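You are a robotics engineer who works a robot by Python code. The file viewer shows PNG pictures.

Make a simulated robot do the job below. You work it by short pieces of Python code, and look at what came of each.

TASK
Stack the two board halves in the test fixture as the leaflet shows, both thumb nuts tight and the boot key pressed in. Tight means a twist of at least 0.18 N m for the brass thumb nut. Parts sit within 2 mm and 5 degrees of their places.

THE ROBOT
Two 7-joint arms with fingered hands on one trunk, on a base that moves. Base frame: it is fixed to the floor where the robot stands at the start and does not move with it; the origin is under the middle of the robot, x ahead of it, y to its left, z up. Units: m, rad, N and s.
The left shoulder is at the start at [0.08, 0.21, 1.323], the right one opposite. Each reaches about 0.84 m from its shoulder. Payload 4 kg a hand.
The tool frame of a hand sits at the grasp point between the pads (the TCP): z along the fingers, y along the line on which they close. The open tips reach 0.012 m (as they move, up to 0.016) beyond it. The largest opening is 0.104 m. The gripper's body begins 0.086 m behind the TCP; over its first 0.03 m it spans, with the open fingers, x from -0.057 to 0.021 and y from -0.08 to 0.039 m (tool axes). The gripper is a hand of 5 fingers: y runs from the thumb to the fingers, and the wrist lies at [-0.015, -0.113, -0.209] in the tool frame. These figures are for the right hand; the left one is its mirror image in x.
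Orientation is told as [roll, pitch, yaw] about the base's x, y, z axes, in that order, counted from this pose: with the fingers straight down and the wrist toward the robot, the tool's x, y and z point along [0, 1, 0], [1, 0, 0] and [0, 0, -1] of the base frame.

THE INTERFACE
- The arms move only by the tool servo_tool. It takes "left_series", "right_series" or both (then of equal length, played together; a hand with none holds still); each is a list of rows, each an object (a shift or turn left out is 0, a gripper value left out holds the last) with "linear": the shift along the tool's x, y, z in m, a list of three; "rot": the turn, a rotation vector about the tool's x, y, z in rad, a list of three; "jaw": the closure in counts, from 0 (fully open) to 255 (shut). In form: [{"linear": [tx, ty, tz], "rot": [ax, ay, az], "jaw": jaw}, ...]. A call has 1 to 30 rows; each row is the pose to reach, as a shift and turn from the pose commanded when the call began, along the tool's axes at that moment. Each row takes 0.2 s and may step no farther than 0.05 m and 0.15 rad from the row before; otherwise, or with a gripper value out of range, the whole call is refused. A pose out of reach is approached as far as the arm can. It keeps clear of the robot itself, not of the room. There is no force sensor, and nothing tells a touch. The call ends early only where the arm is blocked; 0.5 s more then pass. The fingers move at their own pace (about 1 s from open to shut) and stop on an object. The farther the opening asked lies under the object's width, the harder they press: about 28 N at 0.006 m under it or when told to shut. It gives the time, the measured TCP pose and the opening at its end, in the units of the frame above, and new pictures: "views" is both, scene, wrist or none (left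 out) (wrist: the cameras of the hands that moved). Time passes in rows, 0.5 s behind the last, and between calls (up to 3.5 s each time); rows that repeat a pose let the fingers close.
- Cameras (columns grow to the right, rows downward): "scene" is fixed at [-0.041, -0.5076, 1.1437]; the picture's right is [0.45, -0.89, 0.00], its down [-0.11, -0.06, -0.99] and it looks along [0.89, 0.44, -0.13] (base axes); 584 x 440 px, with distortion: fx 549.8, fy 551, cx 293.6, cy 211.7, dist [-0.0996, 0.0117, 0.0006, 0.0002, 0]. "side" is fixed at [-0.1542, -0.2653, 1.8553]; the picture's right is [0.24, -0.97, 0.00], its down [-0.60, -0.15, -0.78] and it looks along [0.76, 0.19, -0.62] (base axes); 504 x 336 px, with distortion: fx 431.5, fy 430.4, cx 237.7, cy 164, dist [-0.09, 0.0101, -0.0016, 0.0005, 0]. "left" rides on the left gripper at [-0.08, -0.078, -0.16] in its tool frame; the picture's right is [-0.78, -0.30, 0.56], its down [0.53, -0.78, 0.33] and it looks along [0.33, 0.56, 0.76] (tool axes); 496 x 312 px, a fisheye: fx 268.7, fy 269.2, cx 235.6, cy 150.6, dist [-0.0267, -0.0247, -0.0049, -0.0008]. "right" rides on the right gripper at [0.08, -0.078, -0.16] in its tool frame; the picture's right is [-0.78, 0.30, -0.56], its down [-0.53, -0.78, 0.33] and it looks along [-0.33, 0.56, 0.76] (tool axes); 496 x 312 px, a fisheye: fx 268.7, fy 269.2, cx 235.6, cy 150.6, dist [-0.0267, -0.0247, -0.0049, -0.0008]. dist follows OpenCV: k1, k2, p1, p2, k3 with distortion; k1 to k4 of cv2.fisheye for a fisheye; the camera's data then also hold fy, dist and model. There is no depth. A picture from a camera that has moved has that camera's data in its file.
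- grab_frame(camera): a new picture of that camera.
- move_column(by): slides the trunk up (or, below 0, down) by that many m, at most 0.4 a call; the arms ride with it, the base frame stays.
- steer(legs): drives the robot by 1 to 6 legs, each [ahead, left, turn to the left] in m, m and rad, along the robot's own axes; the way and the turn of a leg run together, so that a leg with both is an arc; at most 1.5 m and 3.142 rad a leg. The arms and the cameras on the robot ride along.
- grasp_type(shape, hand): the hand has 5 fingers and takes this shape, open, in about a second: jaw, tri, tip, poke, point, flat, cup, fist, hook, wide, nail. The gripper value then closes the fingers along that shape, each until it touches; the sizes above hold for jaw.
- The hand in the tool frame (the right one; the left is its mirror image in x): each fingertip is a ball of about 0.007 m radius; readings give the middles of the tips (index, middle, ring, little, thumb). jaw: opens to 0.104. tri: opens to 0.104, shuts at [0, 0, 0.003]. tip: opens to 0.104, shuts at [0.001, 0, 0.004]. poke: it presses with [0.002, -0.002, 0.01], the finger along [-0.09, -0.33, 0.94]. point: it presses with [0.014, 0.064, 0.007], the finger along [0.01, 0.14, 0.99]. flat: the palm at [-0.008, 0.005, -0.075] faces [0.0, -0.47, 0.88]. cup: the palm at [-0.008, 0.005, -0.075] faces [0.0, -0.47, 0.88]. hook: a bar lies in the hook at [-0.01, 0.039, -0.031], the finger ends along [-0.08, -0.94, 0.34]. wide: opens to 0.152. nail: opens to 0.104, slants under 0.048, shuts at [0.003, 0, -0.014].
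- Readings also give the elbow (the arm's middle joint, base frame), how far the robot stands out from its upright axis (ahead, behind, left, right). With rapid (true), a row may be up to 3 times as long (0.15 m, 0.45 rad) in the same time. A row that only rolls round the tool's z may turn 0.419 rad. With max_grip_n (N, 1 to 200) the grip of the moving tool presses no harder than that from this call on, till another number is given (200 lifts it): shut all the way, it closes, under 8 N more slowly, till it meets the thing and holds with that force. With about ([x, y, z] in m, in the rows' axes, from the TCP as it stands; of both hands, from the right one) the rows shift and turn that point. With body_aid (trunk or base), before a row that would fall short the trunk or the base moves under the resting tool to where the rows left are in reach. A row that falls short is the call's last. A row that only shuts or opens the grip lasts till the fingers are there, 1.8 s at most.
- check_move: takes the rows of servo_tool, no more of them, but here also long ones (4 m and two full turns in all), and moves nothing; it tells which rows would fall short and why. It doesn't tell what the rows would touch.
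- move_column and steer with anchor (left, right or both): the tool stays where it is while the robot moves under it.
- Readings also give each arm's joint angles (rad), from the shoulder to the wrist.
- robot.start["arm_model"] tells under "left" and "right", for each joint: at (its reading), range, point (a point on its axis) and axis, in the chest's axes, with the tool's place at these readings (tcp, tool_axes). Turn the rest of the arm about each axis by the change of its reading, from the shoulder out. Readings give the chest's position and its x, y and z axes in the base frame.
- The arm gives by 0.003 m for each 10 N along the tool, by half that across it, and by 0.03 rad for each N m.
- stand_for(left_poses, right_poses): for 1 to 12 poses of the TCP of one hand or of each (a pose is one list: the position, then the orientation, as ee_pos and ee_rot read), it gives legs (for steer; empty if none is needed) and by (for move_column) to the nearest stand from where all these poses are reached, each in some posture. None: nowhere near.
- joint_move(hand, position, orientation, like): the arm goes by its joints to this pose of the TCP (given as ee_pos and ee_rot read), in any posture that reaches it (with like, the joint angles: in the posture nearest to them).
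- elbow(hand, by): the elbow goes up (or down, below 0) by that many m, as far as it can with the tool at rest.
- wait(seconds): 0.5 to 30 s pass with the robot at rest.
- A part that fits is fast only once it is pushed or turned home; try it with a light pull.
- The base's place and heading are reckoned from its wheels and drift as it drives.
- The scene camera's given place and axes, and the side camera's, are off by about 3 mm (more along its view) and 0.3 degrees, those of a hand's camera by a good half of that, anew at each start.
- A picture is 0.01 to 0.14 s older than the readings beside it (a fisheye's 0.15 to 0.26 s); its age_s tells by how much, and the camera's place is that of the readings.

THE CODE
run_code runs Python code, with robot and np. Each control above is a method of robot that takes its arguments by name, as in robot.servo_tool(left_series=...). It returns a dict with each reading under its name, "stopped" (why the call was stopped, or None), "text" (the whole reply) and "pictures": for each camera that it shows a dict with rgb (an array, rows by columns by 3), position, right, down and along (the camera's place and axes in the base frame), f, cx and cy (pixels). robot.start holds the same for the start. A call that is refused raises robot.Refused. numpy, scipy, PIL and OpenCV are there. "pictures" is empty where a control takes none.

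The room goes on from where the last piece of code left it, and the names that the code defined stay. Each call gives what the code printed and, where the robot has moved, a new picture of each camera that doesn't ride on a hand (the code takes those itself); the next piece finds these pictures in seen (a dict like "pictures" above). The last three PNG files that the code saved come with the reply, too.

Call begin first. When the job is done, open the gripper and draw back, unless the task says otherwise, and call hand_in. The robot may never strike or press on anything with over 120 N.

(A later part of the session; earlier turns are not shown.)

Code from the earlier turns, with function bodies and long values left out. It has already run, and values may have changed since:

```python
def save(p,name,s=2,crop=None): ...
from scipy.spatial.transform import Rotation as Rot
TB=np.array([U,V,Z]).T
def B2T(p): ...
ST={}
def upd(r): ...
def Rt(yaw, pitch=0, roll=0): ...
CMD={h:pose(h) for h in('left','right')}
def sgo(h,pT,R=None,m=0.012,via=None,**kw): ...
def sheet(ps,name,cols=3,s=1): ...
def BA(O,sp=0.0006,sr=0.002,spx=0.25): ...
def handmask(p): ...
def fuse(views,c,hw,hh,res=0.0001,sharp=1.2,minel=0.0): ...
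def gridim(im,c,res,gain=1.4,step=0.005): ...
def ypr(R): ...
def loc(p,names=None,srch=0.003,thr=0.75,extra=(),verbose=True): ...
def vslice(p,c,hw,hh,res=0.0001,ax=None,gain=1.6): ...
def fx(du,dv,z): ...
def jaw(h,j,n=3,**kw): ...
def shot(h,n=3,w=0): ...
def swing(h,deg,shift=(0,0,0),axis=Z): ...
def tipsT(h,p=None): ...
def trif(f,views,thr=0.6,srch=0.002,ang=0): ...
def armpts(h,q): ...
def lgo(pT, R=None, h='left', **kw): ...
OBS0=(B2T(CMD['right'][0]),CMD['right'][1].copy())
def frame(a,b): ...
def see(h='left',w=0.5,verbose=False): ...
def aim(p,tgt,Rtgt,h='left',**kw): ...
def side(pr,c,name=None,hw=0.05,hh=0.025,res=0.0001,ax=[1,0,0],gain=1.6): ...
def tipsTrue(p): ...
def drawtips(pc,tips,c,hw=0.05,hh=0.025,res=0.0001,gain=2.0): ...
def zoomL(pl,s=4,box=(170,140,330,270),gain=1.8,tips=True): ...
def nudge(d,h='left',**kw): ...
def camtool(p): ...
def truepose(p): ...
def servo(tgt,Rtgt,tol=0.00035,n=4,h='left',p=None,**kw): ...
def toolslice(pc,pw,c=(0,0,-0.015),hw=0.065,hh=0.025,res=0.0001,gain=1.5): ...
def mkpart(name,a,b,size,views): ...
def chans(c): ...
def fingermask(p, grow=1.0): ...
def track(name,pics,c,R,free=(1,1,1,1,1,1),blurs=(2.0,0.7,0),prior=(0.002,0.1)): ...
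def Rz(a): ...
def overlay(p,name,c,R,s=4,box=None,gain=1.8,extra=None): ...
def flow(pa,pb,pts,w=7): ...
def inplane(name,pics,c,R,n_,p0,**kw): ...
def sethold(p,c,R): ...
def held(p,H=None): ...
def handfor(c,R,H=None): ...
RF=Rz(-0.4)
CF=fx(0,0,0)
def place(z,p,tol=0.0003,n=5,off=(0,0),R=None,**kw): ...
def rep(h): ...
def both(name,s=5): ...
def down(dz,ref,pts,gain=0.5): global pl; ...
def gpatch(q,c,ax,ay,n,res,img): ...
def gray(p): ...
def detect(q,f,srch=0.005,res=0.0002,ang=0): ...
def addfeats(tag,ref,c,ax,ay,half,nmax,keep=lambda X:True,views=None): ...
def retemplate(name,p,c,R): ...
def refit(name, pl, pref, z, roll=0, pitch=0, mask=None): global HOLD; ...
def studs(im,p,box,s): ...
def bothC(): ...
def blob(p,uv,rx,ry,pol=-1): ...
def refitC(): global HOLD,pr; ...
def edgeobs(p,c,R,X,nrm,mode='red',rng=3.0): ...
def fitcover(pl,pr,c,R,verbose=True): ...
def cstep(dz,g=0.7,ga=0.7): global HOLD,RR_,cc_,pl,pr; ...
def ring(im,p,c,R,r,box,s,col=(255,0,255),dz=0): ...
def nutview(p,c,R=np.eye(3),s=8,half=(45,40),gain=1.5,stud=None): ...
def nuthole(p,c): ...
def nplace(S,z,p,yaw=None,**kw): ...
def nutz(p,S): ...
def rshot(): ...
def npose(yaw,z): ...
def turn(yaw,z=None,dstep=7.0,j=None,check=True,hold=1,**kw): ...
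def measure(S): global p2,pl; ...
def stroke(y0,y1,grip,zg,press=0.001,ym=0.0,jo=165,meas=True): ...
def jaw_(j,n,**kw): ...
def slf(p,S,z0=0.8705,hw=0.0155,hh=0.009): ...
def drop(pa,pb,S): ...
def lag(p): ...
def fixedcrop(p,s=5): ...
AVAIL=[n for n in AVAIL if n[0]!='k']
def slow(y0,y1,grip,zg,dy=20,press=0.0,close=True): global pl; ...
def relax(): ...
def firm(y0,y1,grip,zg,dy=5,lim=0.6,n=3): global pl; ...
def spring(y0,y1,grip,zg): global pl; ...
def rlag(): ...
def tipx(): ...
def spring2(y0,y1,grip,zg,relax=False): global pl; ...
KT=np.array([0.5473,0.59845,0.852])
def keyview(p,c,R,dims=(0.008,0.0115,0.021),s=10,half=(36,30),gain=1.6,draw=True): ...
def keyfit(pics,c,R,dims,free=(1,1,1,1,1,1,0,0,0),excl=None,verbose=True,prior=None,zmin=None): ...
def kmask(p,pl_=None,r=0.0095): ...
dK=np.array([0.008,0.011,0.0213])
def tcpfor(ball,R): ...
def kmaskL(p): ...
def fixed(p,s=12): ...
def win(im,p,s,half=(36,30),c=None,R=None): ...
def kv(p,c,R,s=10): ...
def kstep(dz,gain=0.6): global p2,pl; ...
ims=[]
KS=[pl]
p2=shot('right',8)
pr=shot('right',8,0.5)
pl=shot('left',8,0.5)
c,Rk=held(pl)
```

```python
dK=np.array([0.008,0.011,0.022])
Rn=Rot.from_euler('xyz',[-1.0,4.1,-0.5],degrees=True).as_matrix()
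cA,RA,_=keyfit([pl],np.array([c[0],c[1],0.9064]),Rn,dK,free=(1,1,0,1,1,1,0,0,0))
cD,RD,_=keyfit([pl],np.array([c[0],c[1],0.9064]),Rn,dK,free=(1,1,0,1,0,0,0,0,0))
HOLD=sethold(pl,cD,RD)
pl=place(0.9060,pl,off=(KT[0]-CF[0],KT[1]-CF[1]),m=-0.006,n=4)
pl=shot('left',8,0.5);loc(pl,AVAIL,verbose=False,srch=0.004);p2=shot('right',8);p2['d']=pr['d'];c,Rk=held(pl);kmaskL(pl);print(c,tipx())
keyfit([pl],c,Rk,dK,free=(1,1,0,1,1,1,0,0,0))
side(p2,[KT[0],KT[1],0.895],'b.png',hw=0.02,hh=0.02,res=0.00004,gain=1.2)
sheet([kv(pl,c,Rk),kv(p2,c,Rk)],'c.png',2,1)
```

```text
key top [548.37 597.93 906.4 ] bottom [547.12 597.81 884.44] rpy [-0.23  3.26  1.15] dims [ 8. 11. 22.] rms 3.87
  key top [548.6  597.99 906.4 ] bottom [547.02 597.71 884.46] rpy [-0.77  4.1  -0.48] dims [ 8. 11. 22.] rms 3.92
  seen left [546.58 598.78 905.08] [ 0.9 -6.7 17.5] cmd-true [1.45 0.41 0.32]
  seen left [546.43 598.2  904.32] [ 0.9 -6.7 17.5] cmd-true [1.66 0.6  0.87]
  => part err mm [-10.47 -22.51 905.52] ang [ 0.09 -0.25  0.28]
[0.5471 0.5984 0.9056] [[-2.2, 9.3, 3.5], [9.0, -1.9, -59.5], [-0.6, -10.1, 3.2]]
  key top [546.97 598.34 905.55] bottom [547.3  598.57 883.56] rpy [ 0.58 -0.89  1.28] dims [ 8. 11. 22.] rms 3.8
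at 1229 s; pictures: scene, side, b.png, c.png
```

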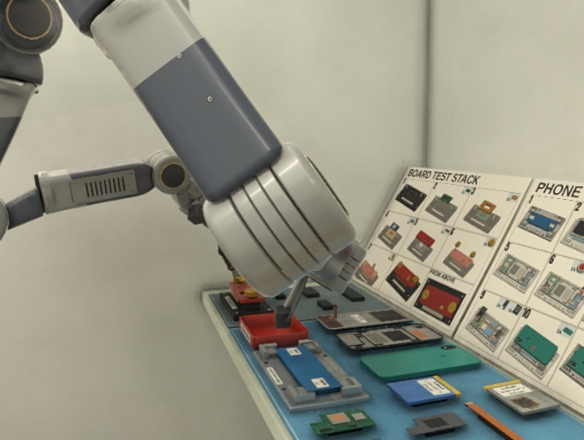

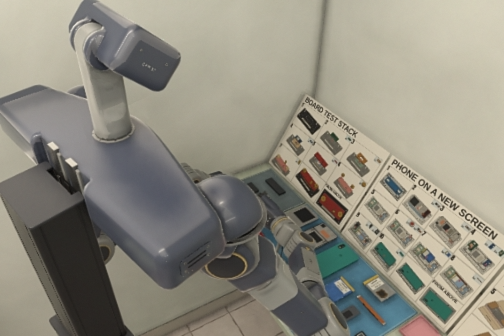

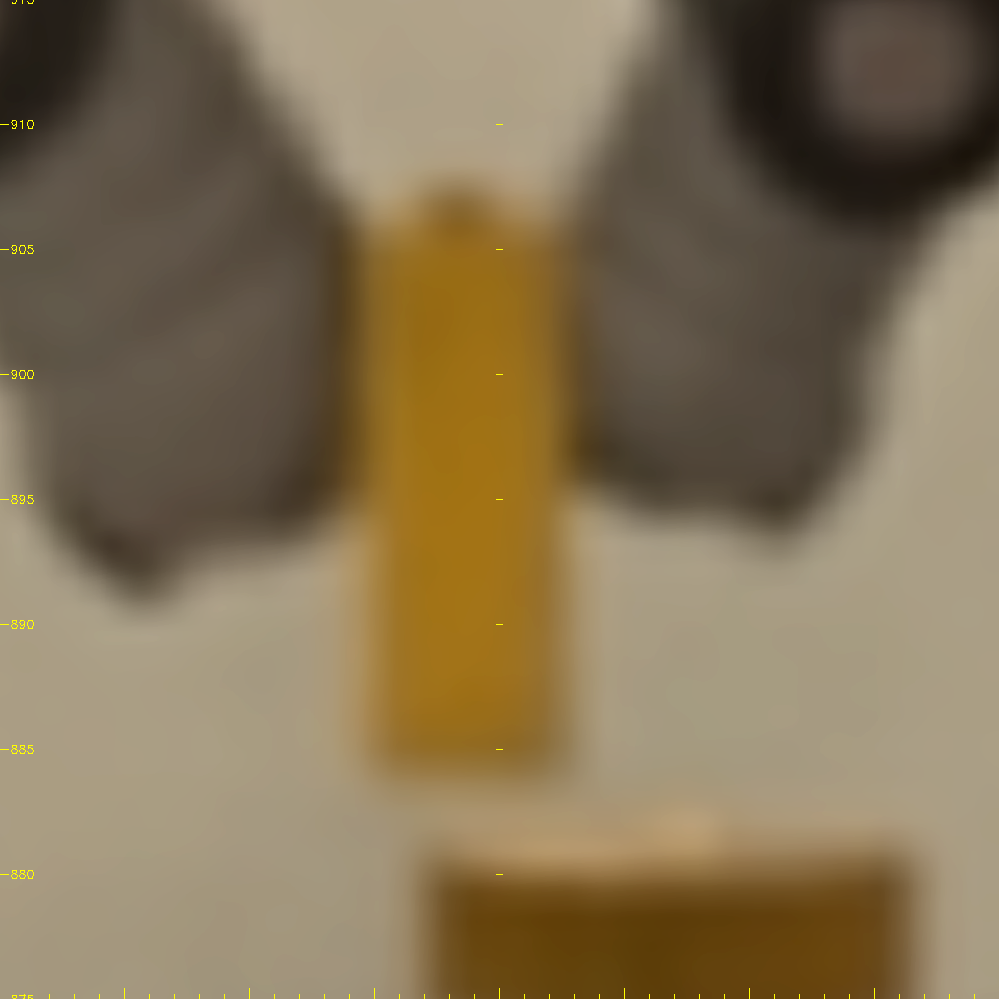

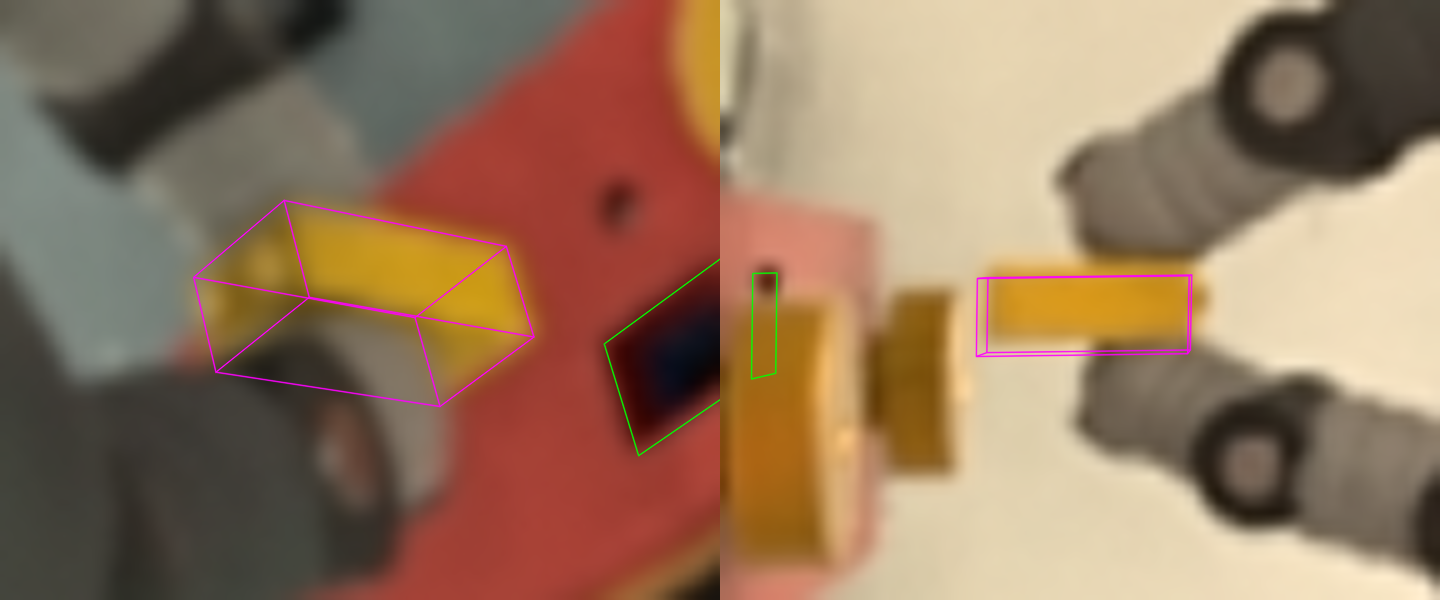

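```python
sgo('right',OBS0[0]+[-0.075,-0.10,0.0],OBS0[1],m=0.005)
pr=shot('right',8,0.5);loc(pr,AVAIL,verbose=True,srch=0.005)
KT=np.array([0.5475,0.5984,0.852])
pl=place(0.8850,pl,off=(KT[0]-CF[0],KT[1]-CF[1]),m=-0.006,n=4)
ims=[];KS=[pl]
for i in range(4):
    kstep(1.5);KS.append(pl)
    if B2T(CMD['left'][0])[2]-truepose(pl)[0][2]<-0.0008: break
sheet(ims,'a.png',2,1)
```

```text
loc right [0.53 0.22 0.63] [ 0.01  0.02 -0.01] {'s4': 0.12, 'lf9': 0.08}
  seen left [546.69 598.54 884.17] [ 0.9 -6.7 17.5] cmd-true [1.74 0.22 0.47]
  seen left [546.3  597.82 883.69] [ 0.9 -6.7 17.5] cmd-true [2.26 0.7  0.67]
  seen left [546.89 598.32 883.68] [ 0.9 -6.7 17.5] cmd-true [2.08 0.49 0.77]
  => part err mm [-10.01 -22.39 884.88] ang [ 0.06 -0.27  0.29]
  seen left [546.74 598.49 882.15] [ 0.9 -6.7 17.5] cmd-true [2.15 0.24 0.8 ]
 model top [547.39 598.67 883.34] gap 0.0064 [[-1.8, 7.3, 3.3], [9.0, -1.9, -59.5], [-0.6, -10.1, 3.2]]
  seen left [547.53 597.45 880.74] [ 0.9 -6.7 17.5] cmd-true [1.37 1.11 0.71]
 model top [548.18 597.63 881.94] gap 0.0064 [[-1.8, 7.3, 3.3], [9.0, -1.9, -59.5], [-0.6, -10.1, 3.2]]
  seen left [546.73 598.06 879.76] [ 0.9 -6.7 17.4] cmd-true [1.7  0.93 0.19]
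 model top [547.38 598.25 880.96] gap 0.0064 [[-1.8, 7.3, 3.3], [9.0, -1.9, -59.5], [-0.6, -10.1, 3.2]]
  seen left [546.89 598.43 877.83] [ 0.9 -6.7 17.5] cmd-true [1.55 0.65 0.62]
 model top [547.54 598.61 879.03] gap 0.0032 [[-1.2, 8.8, 4.2], [9.0, -1.9, -59.5], [-0.3, -10.2, 2.7]]
at 1240 s; pictures: scene, side, a.png
```

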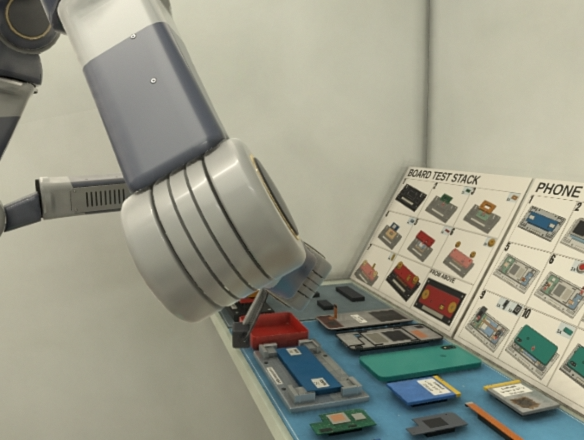

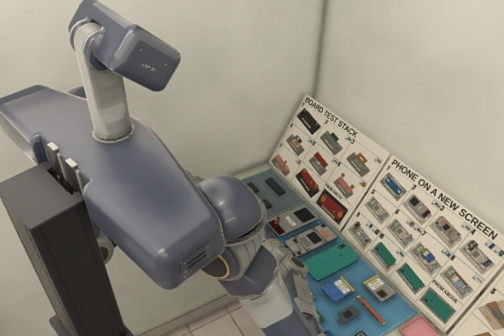

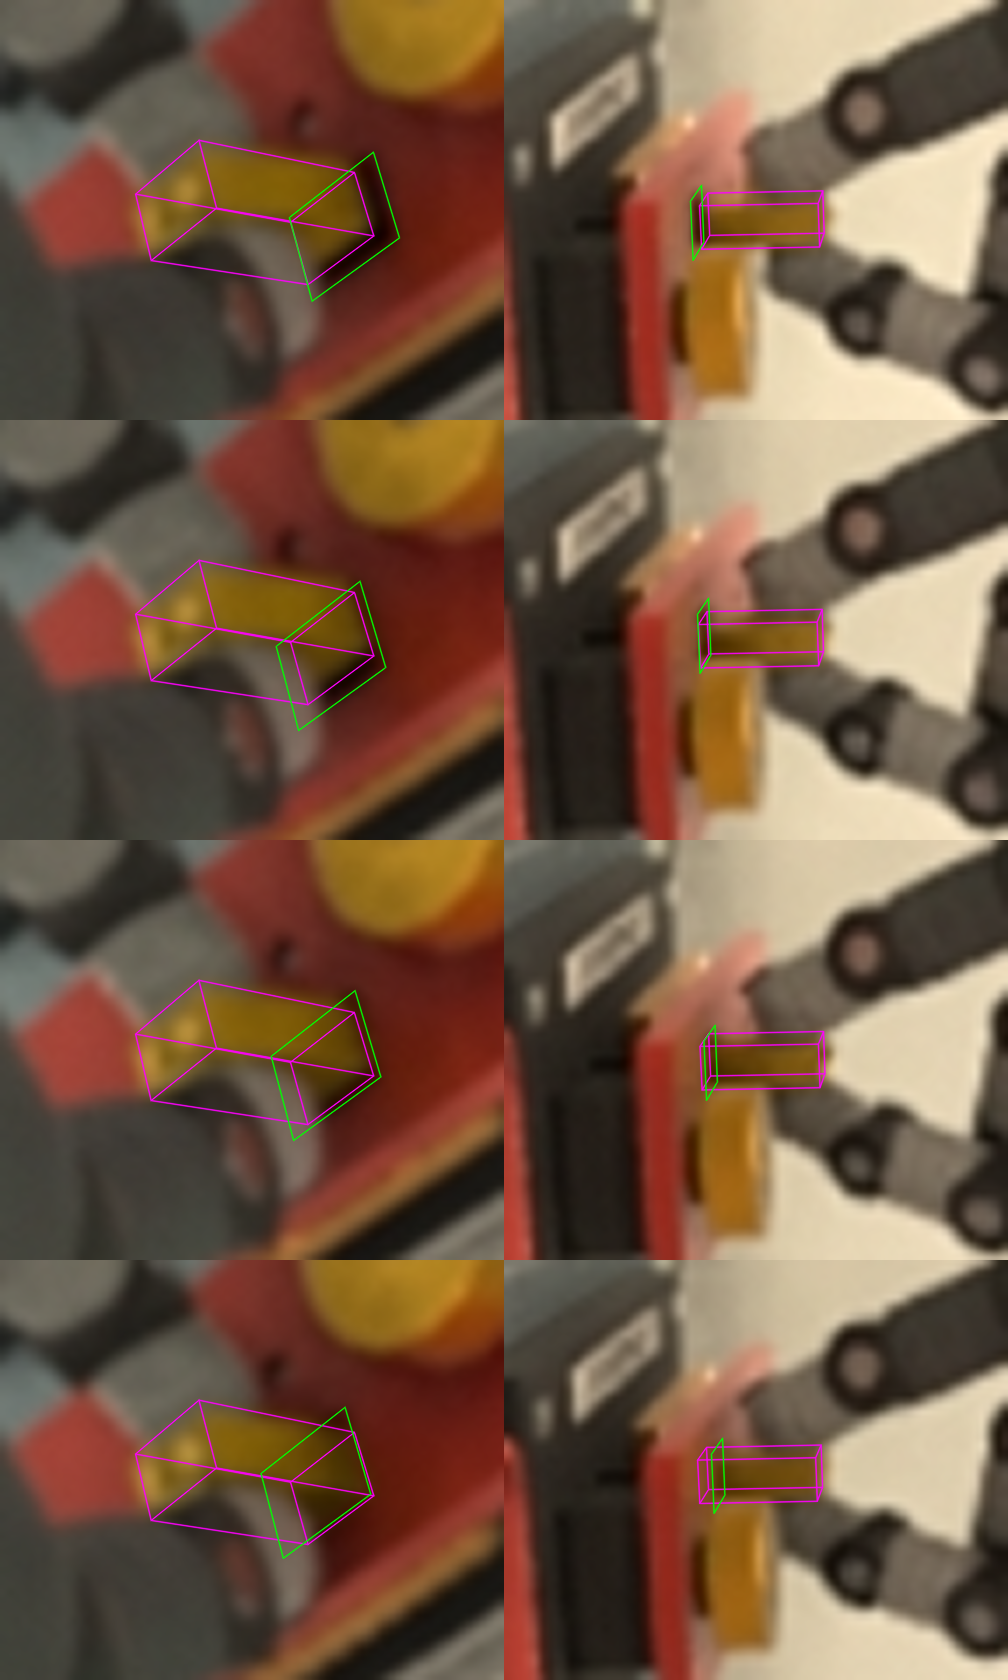

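```python
ims=[]
for i in range(5):
    kstep(1.2,0.4);KS.append(pl)
    if B2T(CMD['left'][0])[2]-truepose(pl)[0][2]<-0.0012: break
sheet(ims,'a.png',2,1)
side(p2,[KT[0],KT[1],0.870],'b.png',hw=0.025,hh=0.016,res=0.00005,gain=2.0)
```

```text
seen left [546.48 598.18 877.11] [ 0.9 -6.7 17.5] cmd-true [1.91 0.8  0.13]
 model top [547.13 598.36 878.31] gap 0.0032 [[-1.2, 8.8, 4.2], [9.0, -1.9, -59.5], [-0.3, -10.2, 2.7]]
  seen left [546.48 598.38 875.63] [ 0.9 -6.7 17.5] cmd-true [2.02 0.61 0.42]
 model top [547.13 598.57 876.83] gap 0.0032 [[-1.2, 8.8, 4.2], [9.0, -1.9, -59.5], [-0.3, -10.2, 2.7]]
  seen left [546.38 597.72 873.84] [ 0.9 -6.7 17.5] cmd-true [2.24 1.19 1.01]
 model top [547.03 597.91 875.04] gap 0.0035 [[-2.8, 6.4, 2.7], [9.0, -1.9, -59.5], [0.1, -10.1, 3.0]]
  seen left [546.5  598.84 872.9 ] [ 0.9 -6.7 17.4] cmd-true [2.27 0.25 0.75]
 model top [547.15 599.03 874.1 ] gap 0.0035 [[-2.6, 4.0, 3.5], [8.3, -2.0, -59.4], [0.3, -9.4, 3.3]]
  seen left [546.54 597.77 872.14] [ 0.9 -6.7 17.5] cmd-true [2.33 1.07 0.31]
 model top [547.18 597.96 873.34] gap 0.003 [[-2.6, 4.0, 3.5], [7.9, -2.2, -58.5], [0.6, -8.2, 3.2]]
at 1247 s; pictures: scene, side, b.png
```

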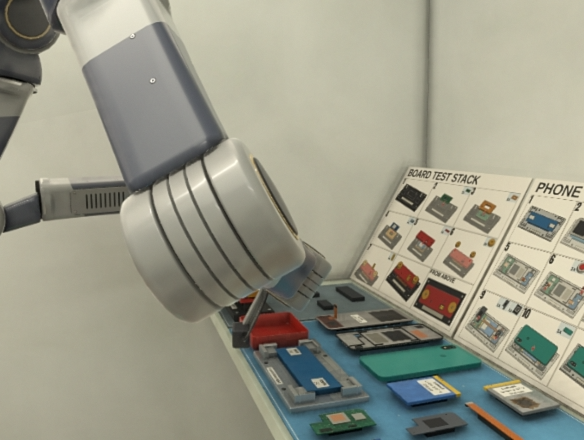

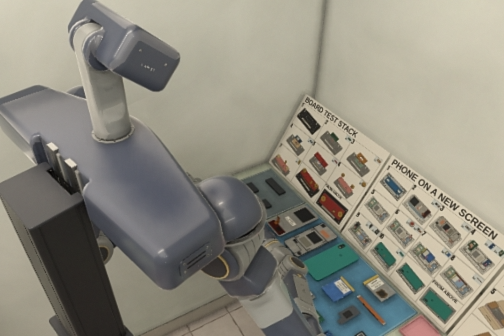

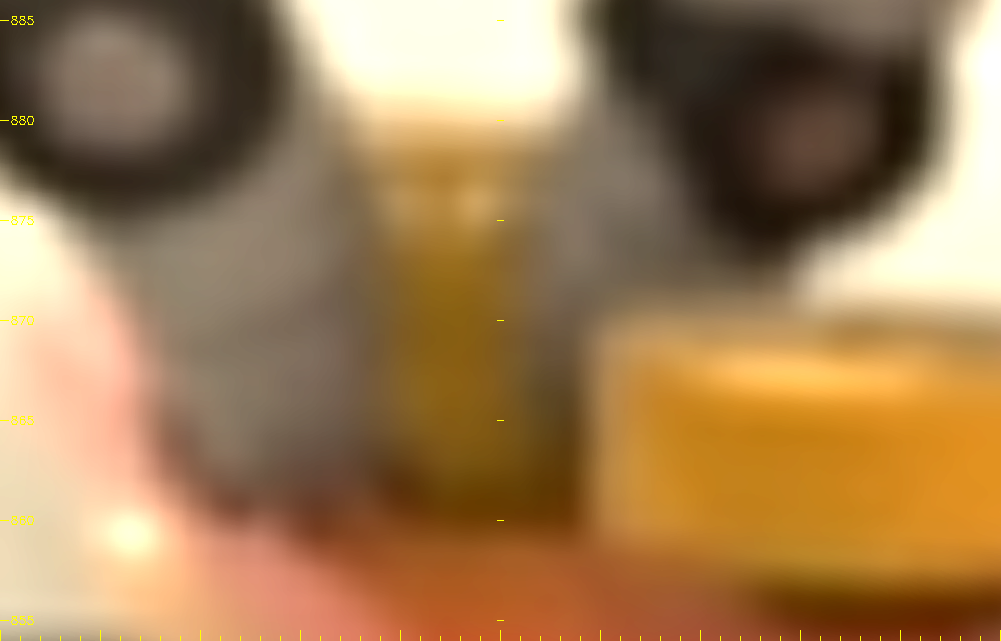

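```python
sheet([keyview(p,*held(p),dK,s=9,gain=2.8,draw=False) for p in KS[-5:]]+[ims[-1]],'a.png',3,1)
sheet([ims[-5],ims[-3],ims[-1],ims[-6],ims[-4],ims[-2]],'c.png',3,1)
```

```text
at 1247 s; pictures: a.png, c.png
```

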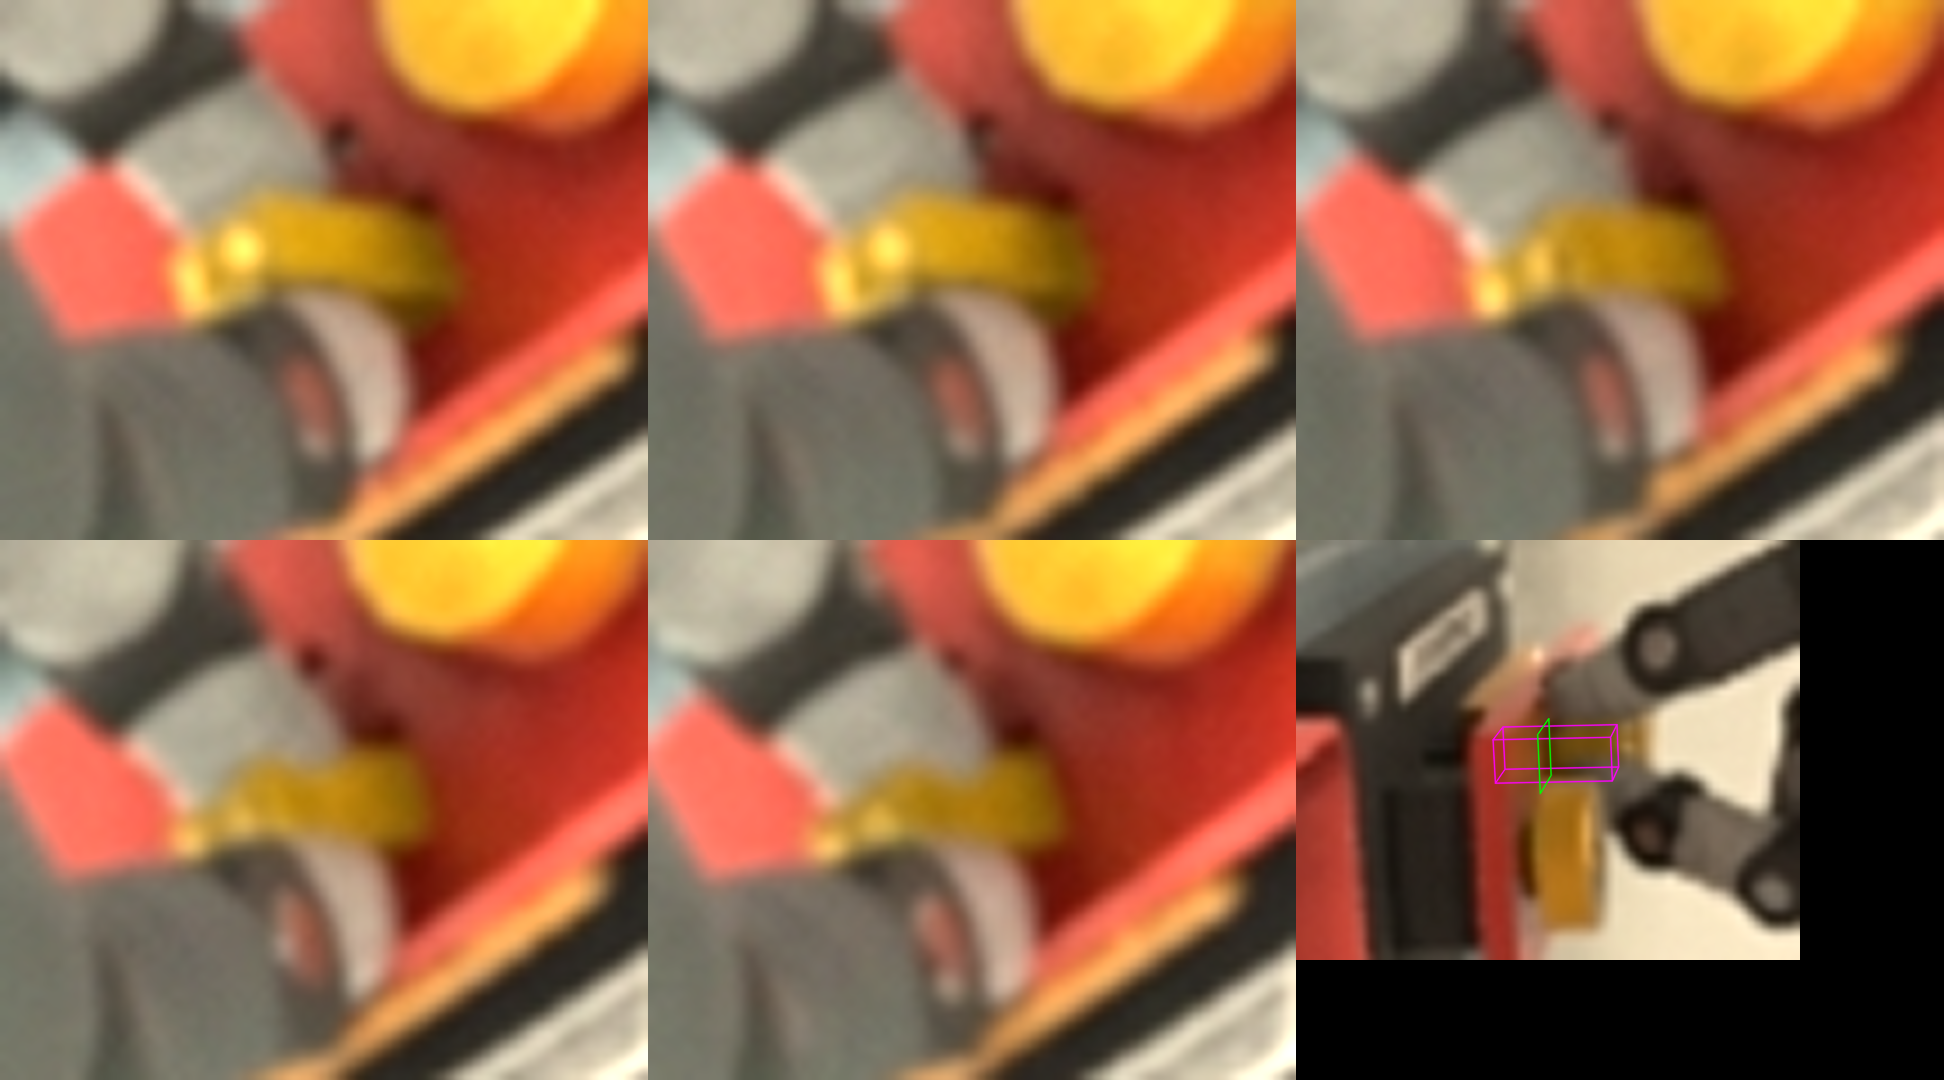

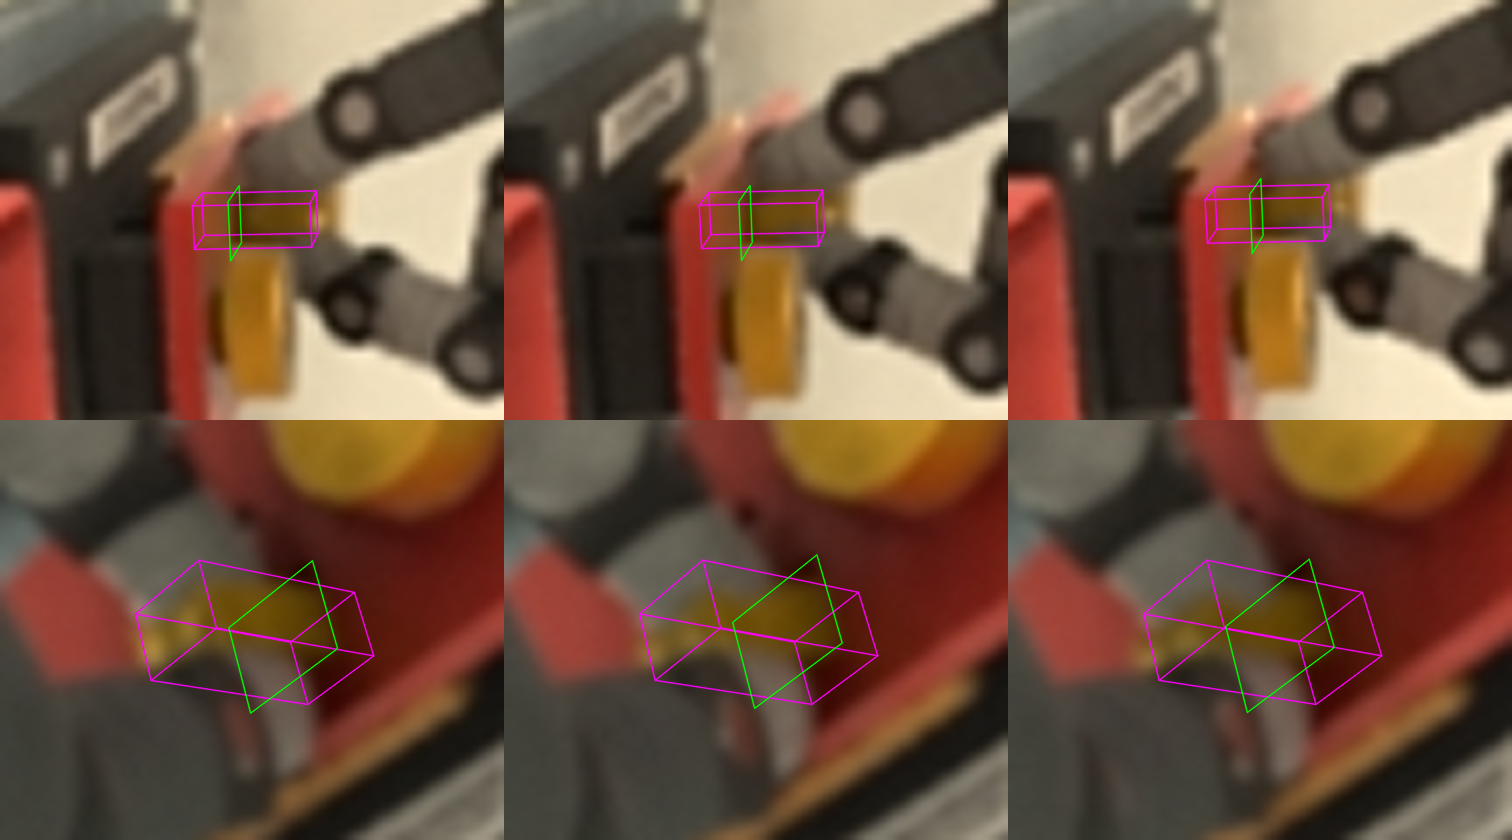

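```python
jaw('left',205,4)
nudge([0,0,5],step=0.002,m=-0.006);nudge([0,0,25],step=0.008,m=-0.006)
pl=shot('left',8,0.5);loc(pl,AVAIL,verbose=False,srch=0.004);p2=shot('right',8);p2['d']=pr['d']
cS_=np.array([KT[0],KT[1],0.875])
sheet([kv(pl,cS_,RF),kv(p2,cS_,RF),keyview(pl,cS_,RF,dK,draw=False,gain=2.0),keyview(p2,cS_,RF,dK,draw=False,gain=1.5)],'c.png',2,1)
side(p2,[KT[0],KT[1],0.870],'b.png',hw=0.025,hh=0.016,res=0.00005,gain=1.5)
```

```text
left jaw 205 gap 0.0228 [[0.0001, 0.0172, 0.004], [0.0087, -0.0033, -0.0475], [0.0248, -0.0077, -0.0562], [0.0353, -0.0082, -0.0624], [0.0001, -0.0194, 0.0027]]
at 1251 s; pictures: scene, side, c.png, b.png
```

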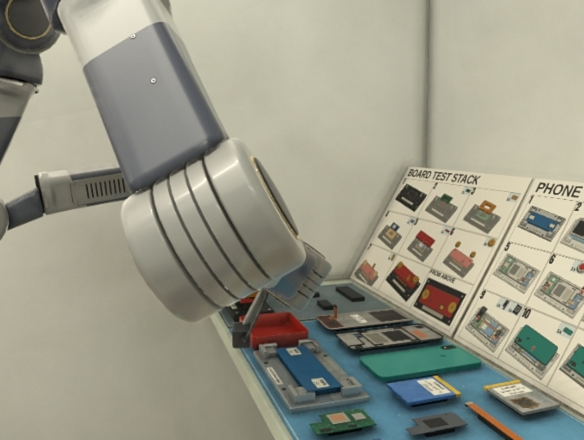

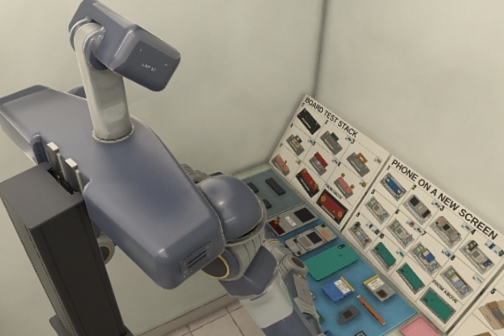

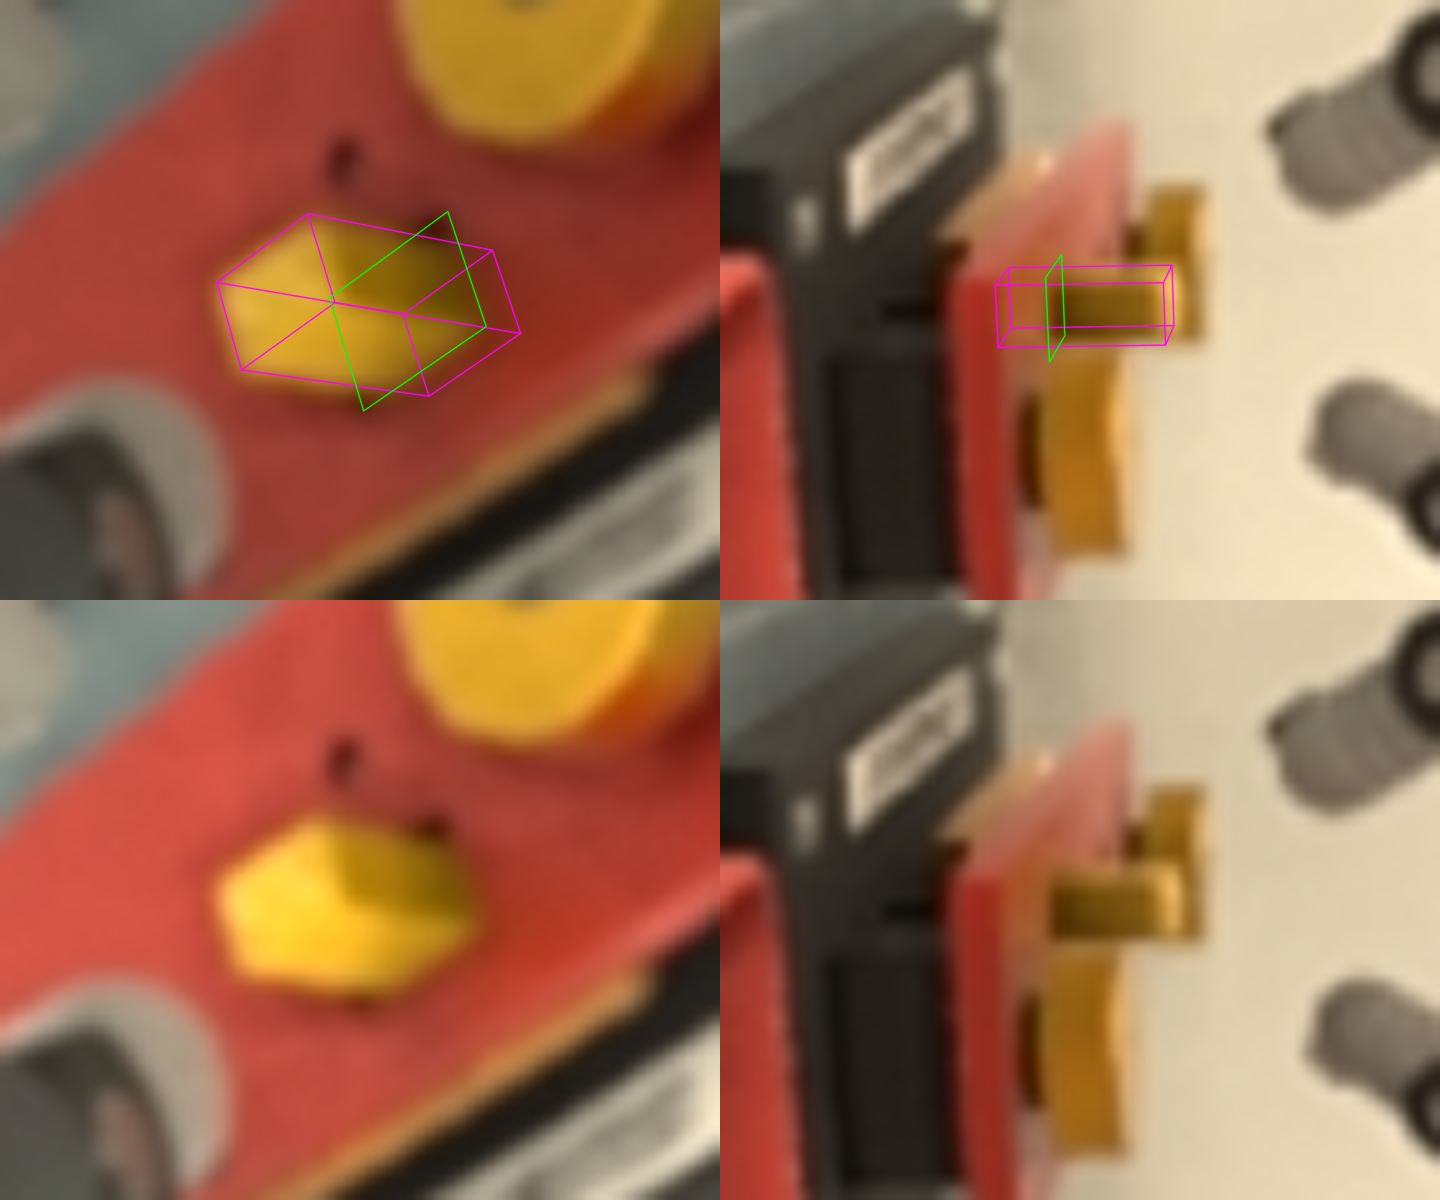

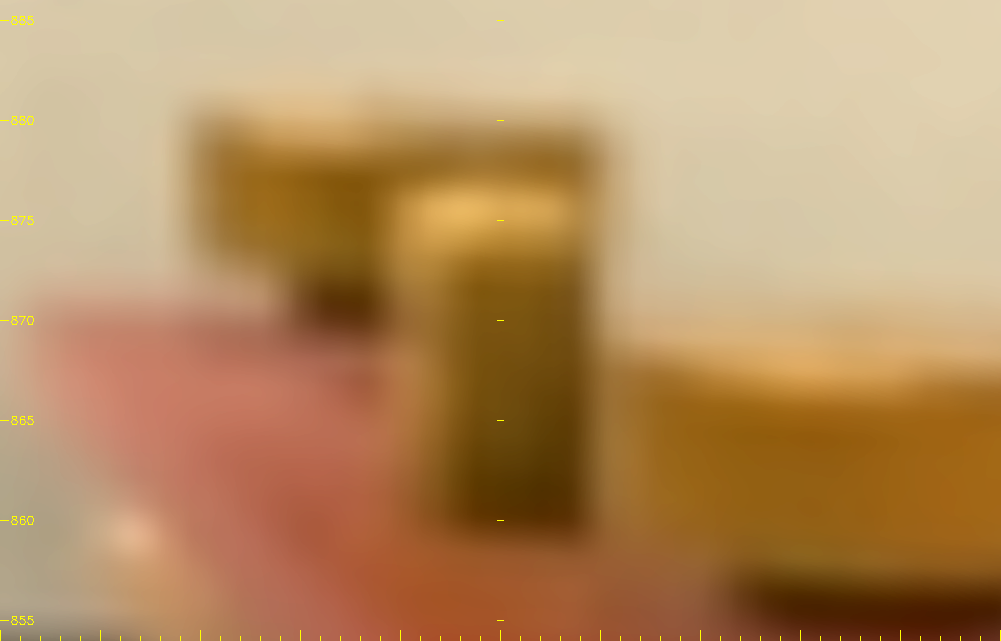

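```python
RREF=shot('right',16);RREF['d']=pr['d'];LREF=pl;LREFcmd=(B2T(CMD['left'][0]),CMD['left'][1].copy())
lgo([KT[0],KT[1],0.935],Rt(0,-5,5),step=0.015)
upd(robot.grasp_type(shape='poke',hand='left'))
print(ST['left_fingertips'],ST['left_finger_gap'])
RP=Rt(0,-5,5)
pl=see();tp=np.array(ST['left_fingertips'])[0]
tg=np.array([KT[0],KT[1],0.895])-(TB.T@RP)@tp
pl=servo(tg,RP,p=pl,n=3,tol=0.0005,step=0.008)
p2=shot('right',8);p2['d']=pr['d']
print(tipsTrue(pl).round(4))
side(p2,[KT[0],KT[1],0.89],'b.png',hw=0.05,hh=0.04,res=0.0001,gain=1.3);save(pl,'a.png',2)
```

```text
[[-0.0016, 0.0034, 0.0039], [0.0092, -0.0025, -0.0427], [0.0254, -0.0075, -0.0524], [0.0379, -0.0076, -0.055], [-0.0118, 0.0002, -0.0365]] 0.0
  seen left [546.38 597.55 935.19] [ 0.1 -5.3  4.7] cmd-true [ 1.12  0.85 -0.19]
  seen left [545.45 601.43 896.86] [-0.  -4.7  5. ] cmd-true [1.51 0.46 0.86]
  seen left [546.01 600.66 897.8 ] [-0.  -5.1  5.1] cmd-true [1.34 0.85 0.97]
[[0.5477 0.598  0.8949]
 [0.539  0.6053 0.9451]
 [0.5337 0.6204 0.9551]
 [0.532  0.6317 0.9615]
 [0.5393 0.5905 0.9384]]
at 1257 s; pictures: scene, side, b.png, a.png
```

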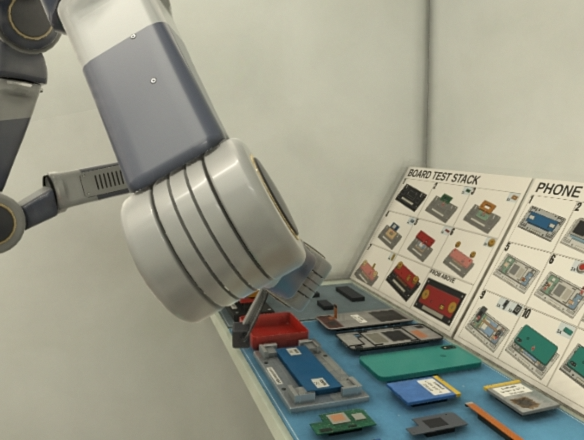

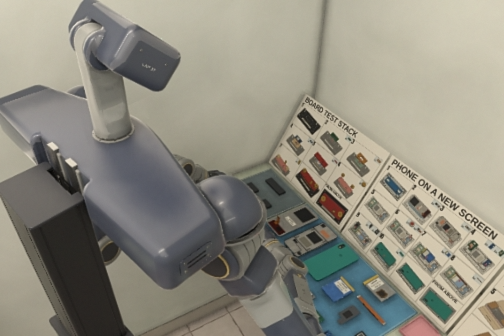

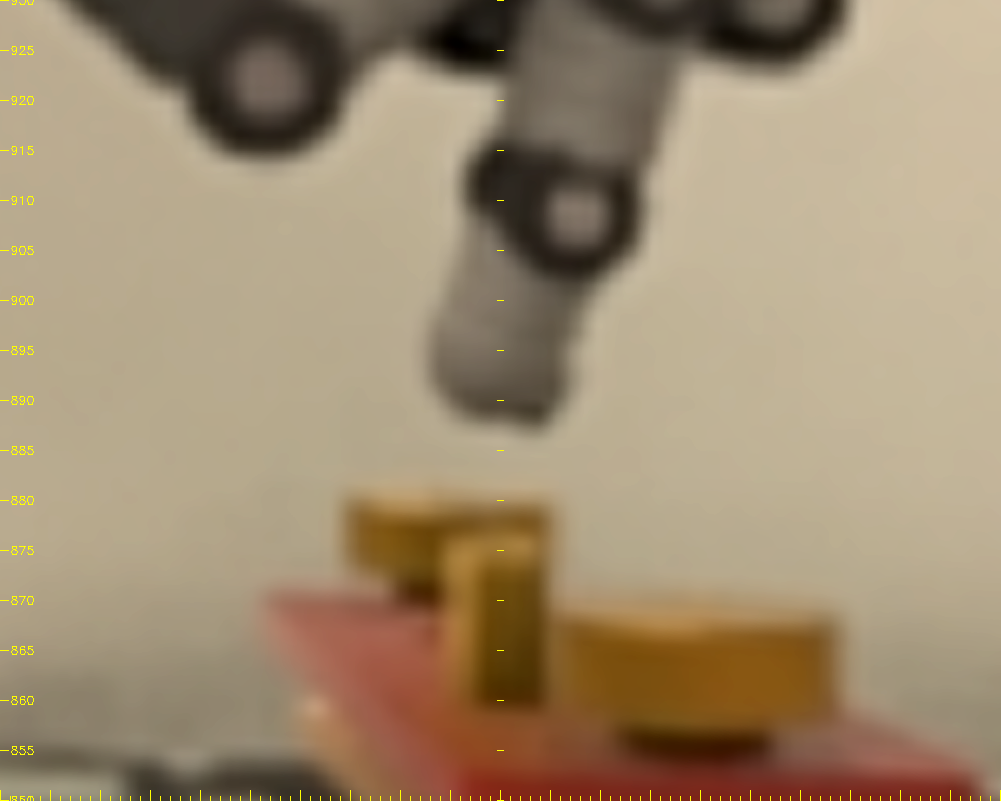

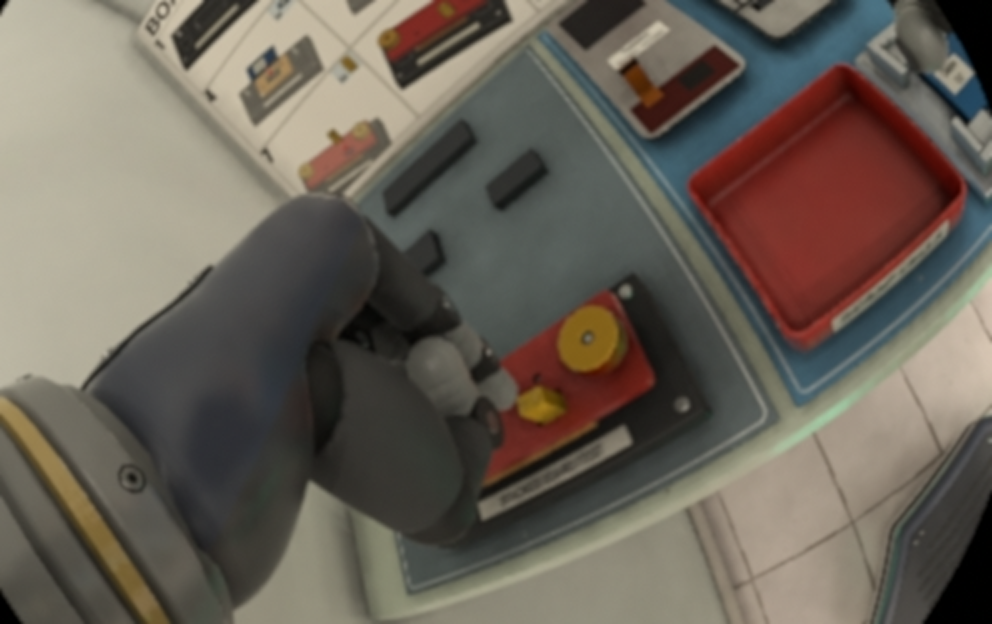

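```python
PREF=pl;PREFcmd=(B2T(CMD['left'][0]),CMD['left'][1].copy())
nudge([-1.3,0.3,-9],step=0.003);pl=see();z_off=B2T(CMD['left'][0])[2]-truepose(pl)[0][2]
ims=[];PL=[]
def press(dz):
    global pl,p2
    nudge([0,0,-dz],step=0.0008);pl=shot('left',3,0.5);loc(pl,AVAIL,verbose=False,srch=0.004);p2=shot('right',4);p2['d']=pr['d']
    t=truepose(pl)[0];give=t[2]-(B2T(CMD['left'][0])[2]-z_off);T=tipsTrue(pl)[0]
    print('cmd %.1f'%(B2T(CMD['left'][0])[2]*1000),'tcp',(t*1000).round(1),'tip',(T*1000).round(1),'give %.1f mm ~ %.0f N'%(give*1000,give/0.0003),ST['left_fingertips'][0])
    ims.append(side(p2,[KT[0],KT[1],0.874],hw=0.016,hh=0.02,res=0.0001,gain=1.6));PL.append((pl,p2));return give,T
for i in range(6):
    give,T=press(1.5)
    if give>0.004 or np.linalg.norm((T-KT)[:2])>0.0045: break
sheet(ims,'a.png',6,1)
```

```text
seen left [544.62 601.19 889.39] [-0.  -5.1  5.1] cmd-true [1.43 0.61 0.38]
cmd 888.3 tcp [544.2 601.7 887. ] tip [545.9 599.1 884.1] give -0.9 mm ~ -3 N [-0.0029, 0.0014, 0.0028]
cmd 886.8 tcp [544.  601.4 886.4] tip [543.7 599.2 883.7] give -0.0 mm ~ -0 N [-0.0024, -0.0006, 0.0024]
cmd 885.3 tcp [545.  601.8 886.2] tip [545.4 599.7 882. ] give 1.3 mm ~ 4 N [-0.0025, 0.0, 0.004]
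cmd 883.8 tcp [544.7 601.8 886.1] tip [543.8 601.  882.8] give 2.7 mm ~ 9 N [-0.0011, -0.0012, 0.0031]
at 1265 s; pictures: scene, side, a.png
```

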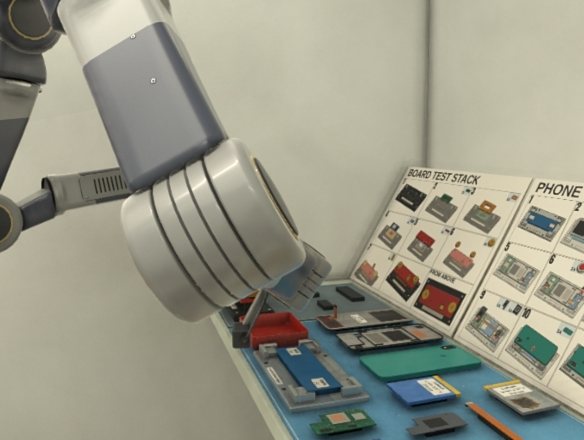

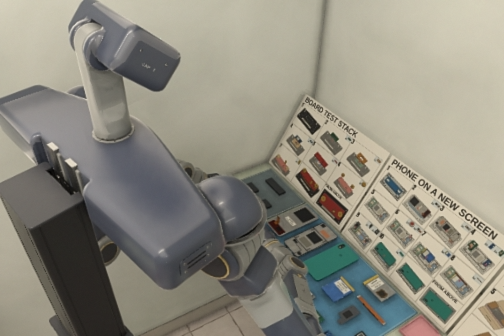

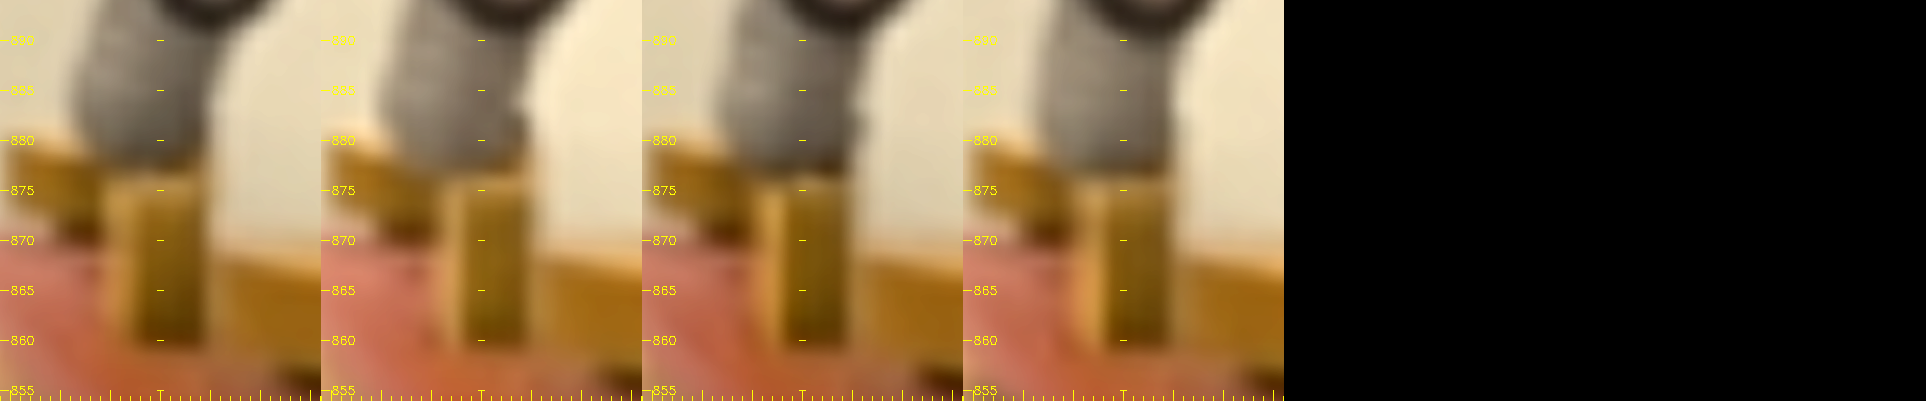

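```python
for i in range(4):
    give,T=press(1.3)
    if give>0.0072 or np.linalg.norm((T-KT)[:2])>0.007: break
sheet(ims[3:],'a.png',5,1)
```

```text
cmd 882.5 tcp [545.4 601.5 885.9] tip [545.7 599.3 883.1] give 3.8 mm ~ 13 N [-0.0025, 0.0, 0.0026]
cmd 881.2 tcp [545.6 601.2 886.2] tip [545.2 600.  883.2] give 5.4 mm ~ 18 N [-0.0015, -0.0007, 0.0028]
cmd 879.9 tcp [545.7 601.1 886.5] tip [546.9 599.4 884.6] give 7.0 mm ~ 23 N [-0.0019, 0.001, 0.0019]
cmd 878.6 tcp [546.1 601.3 886.1] tip [546.3 598.9 882.4] give 7.9 mm ~ 26 N [-0.0027, -0.0002, 0.0035]
at 1271 s; pictures: scene, side, a.png
```

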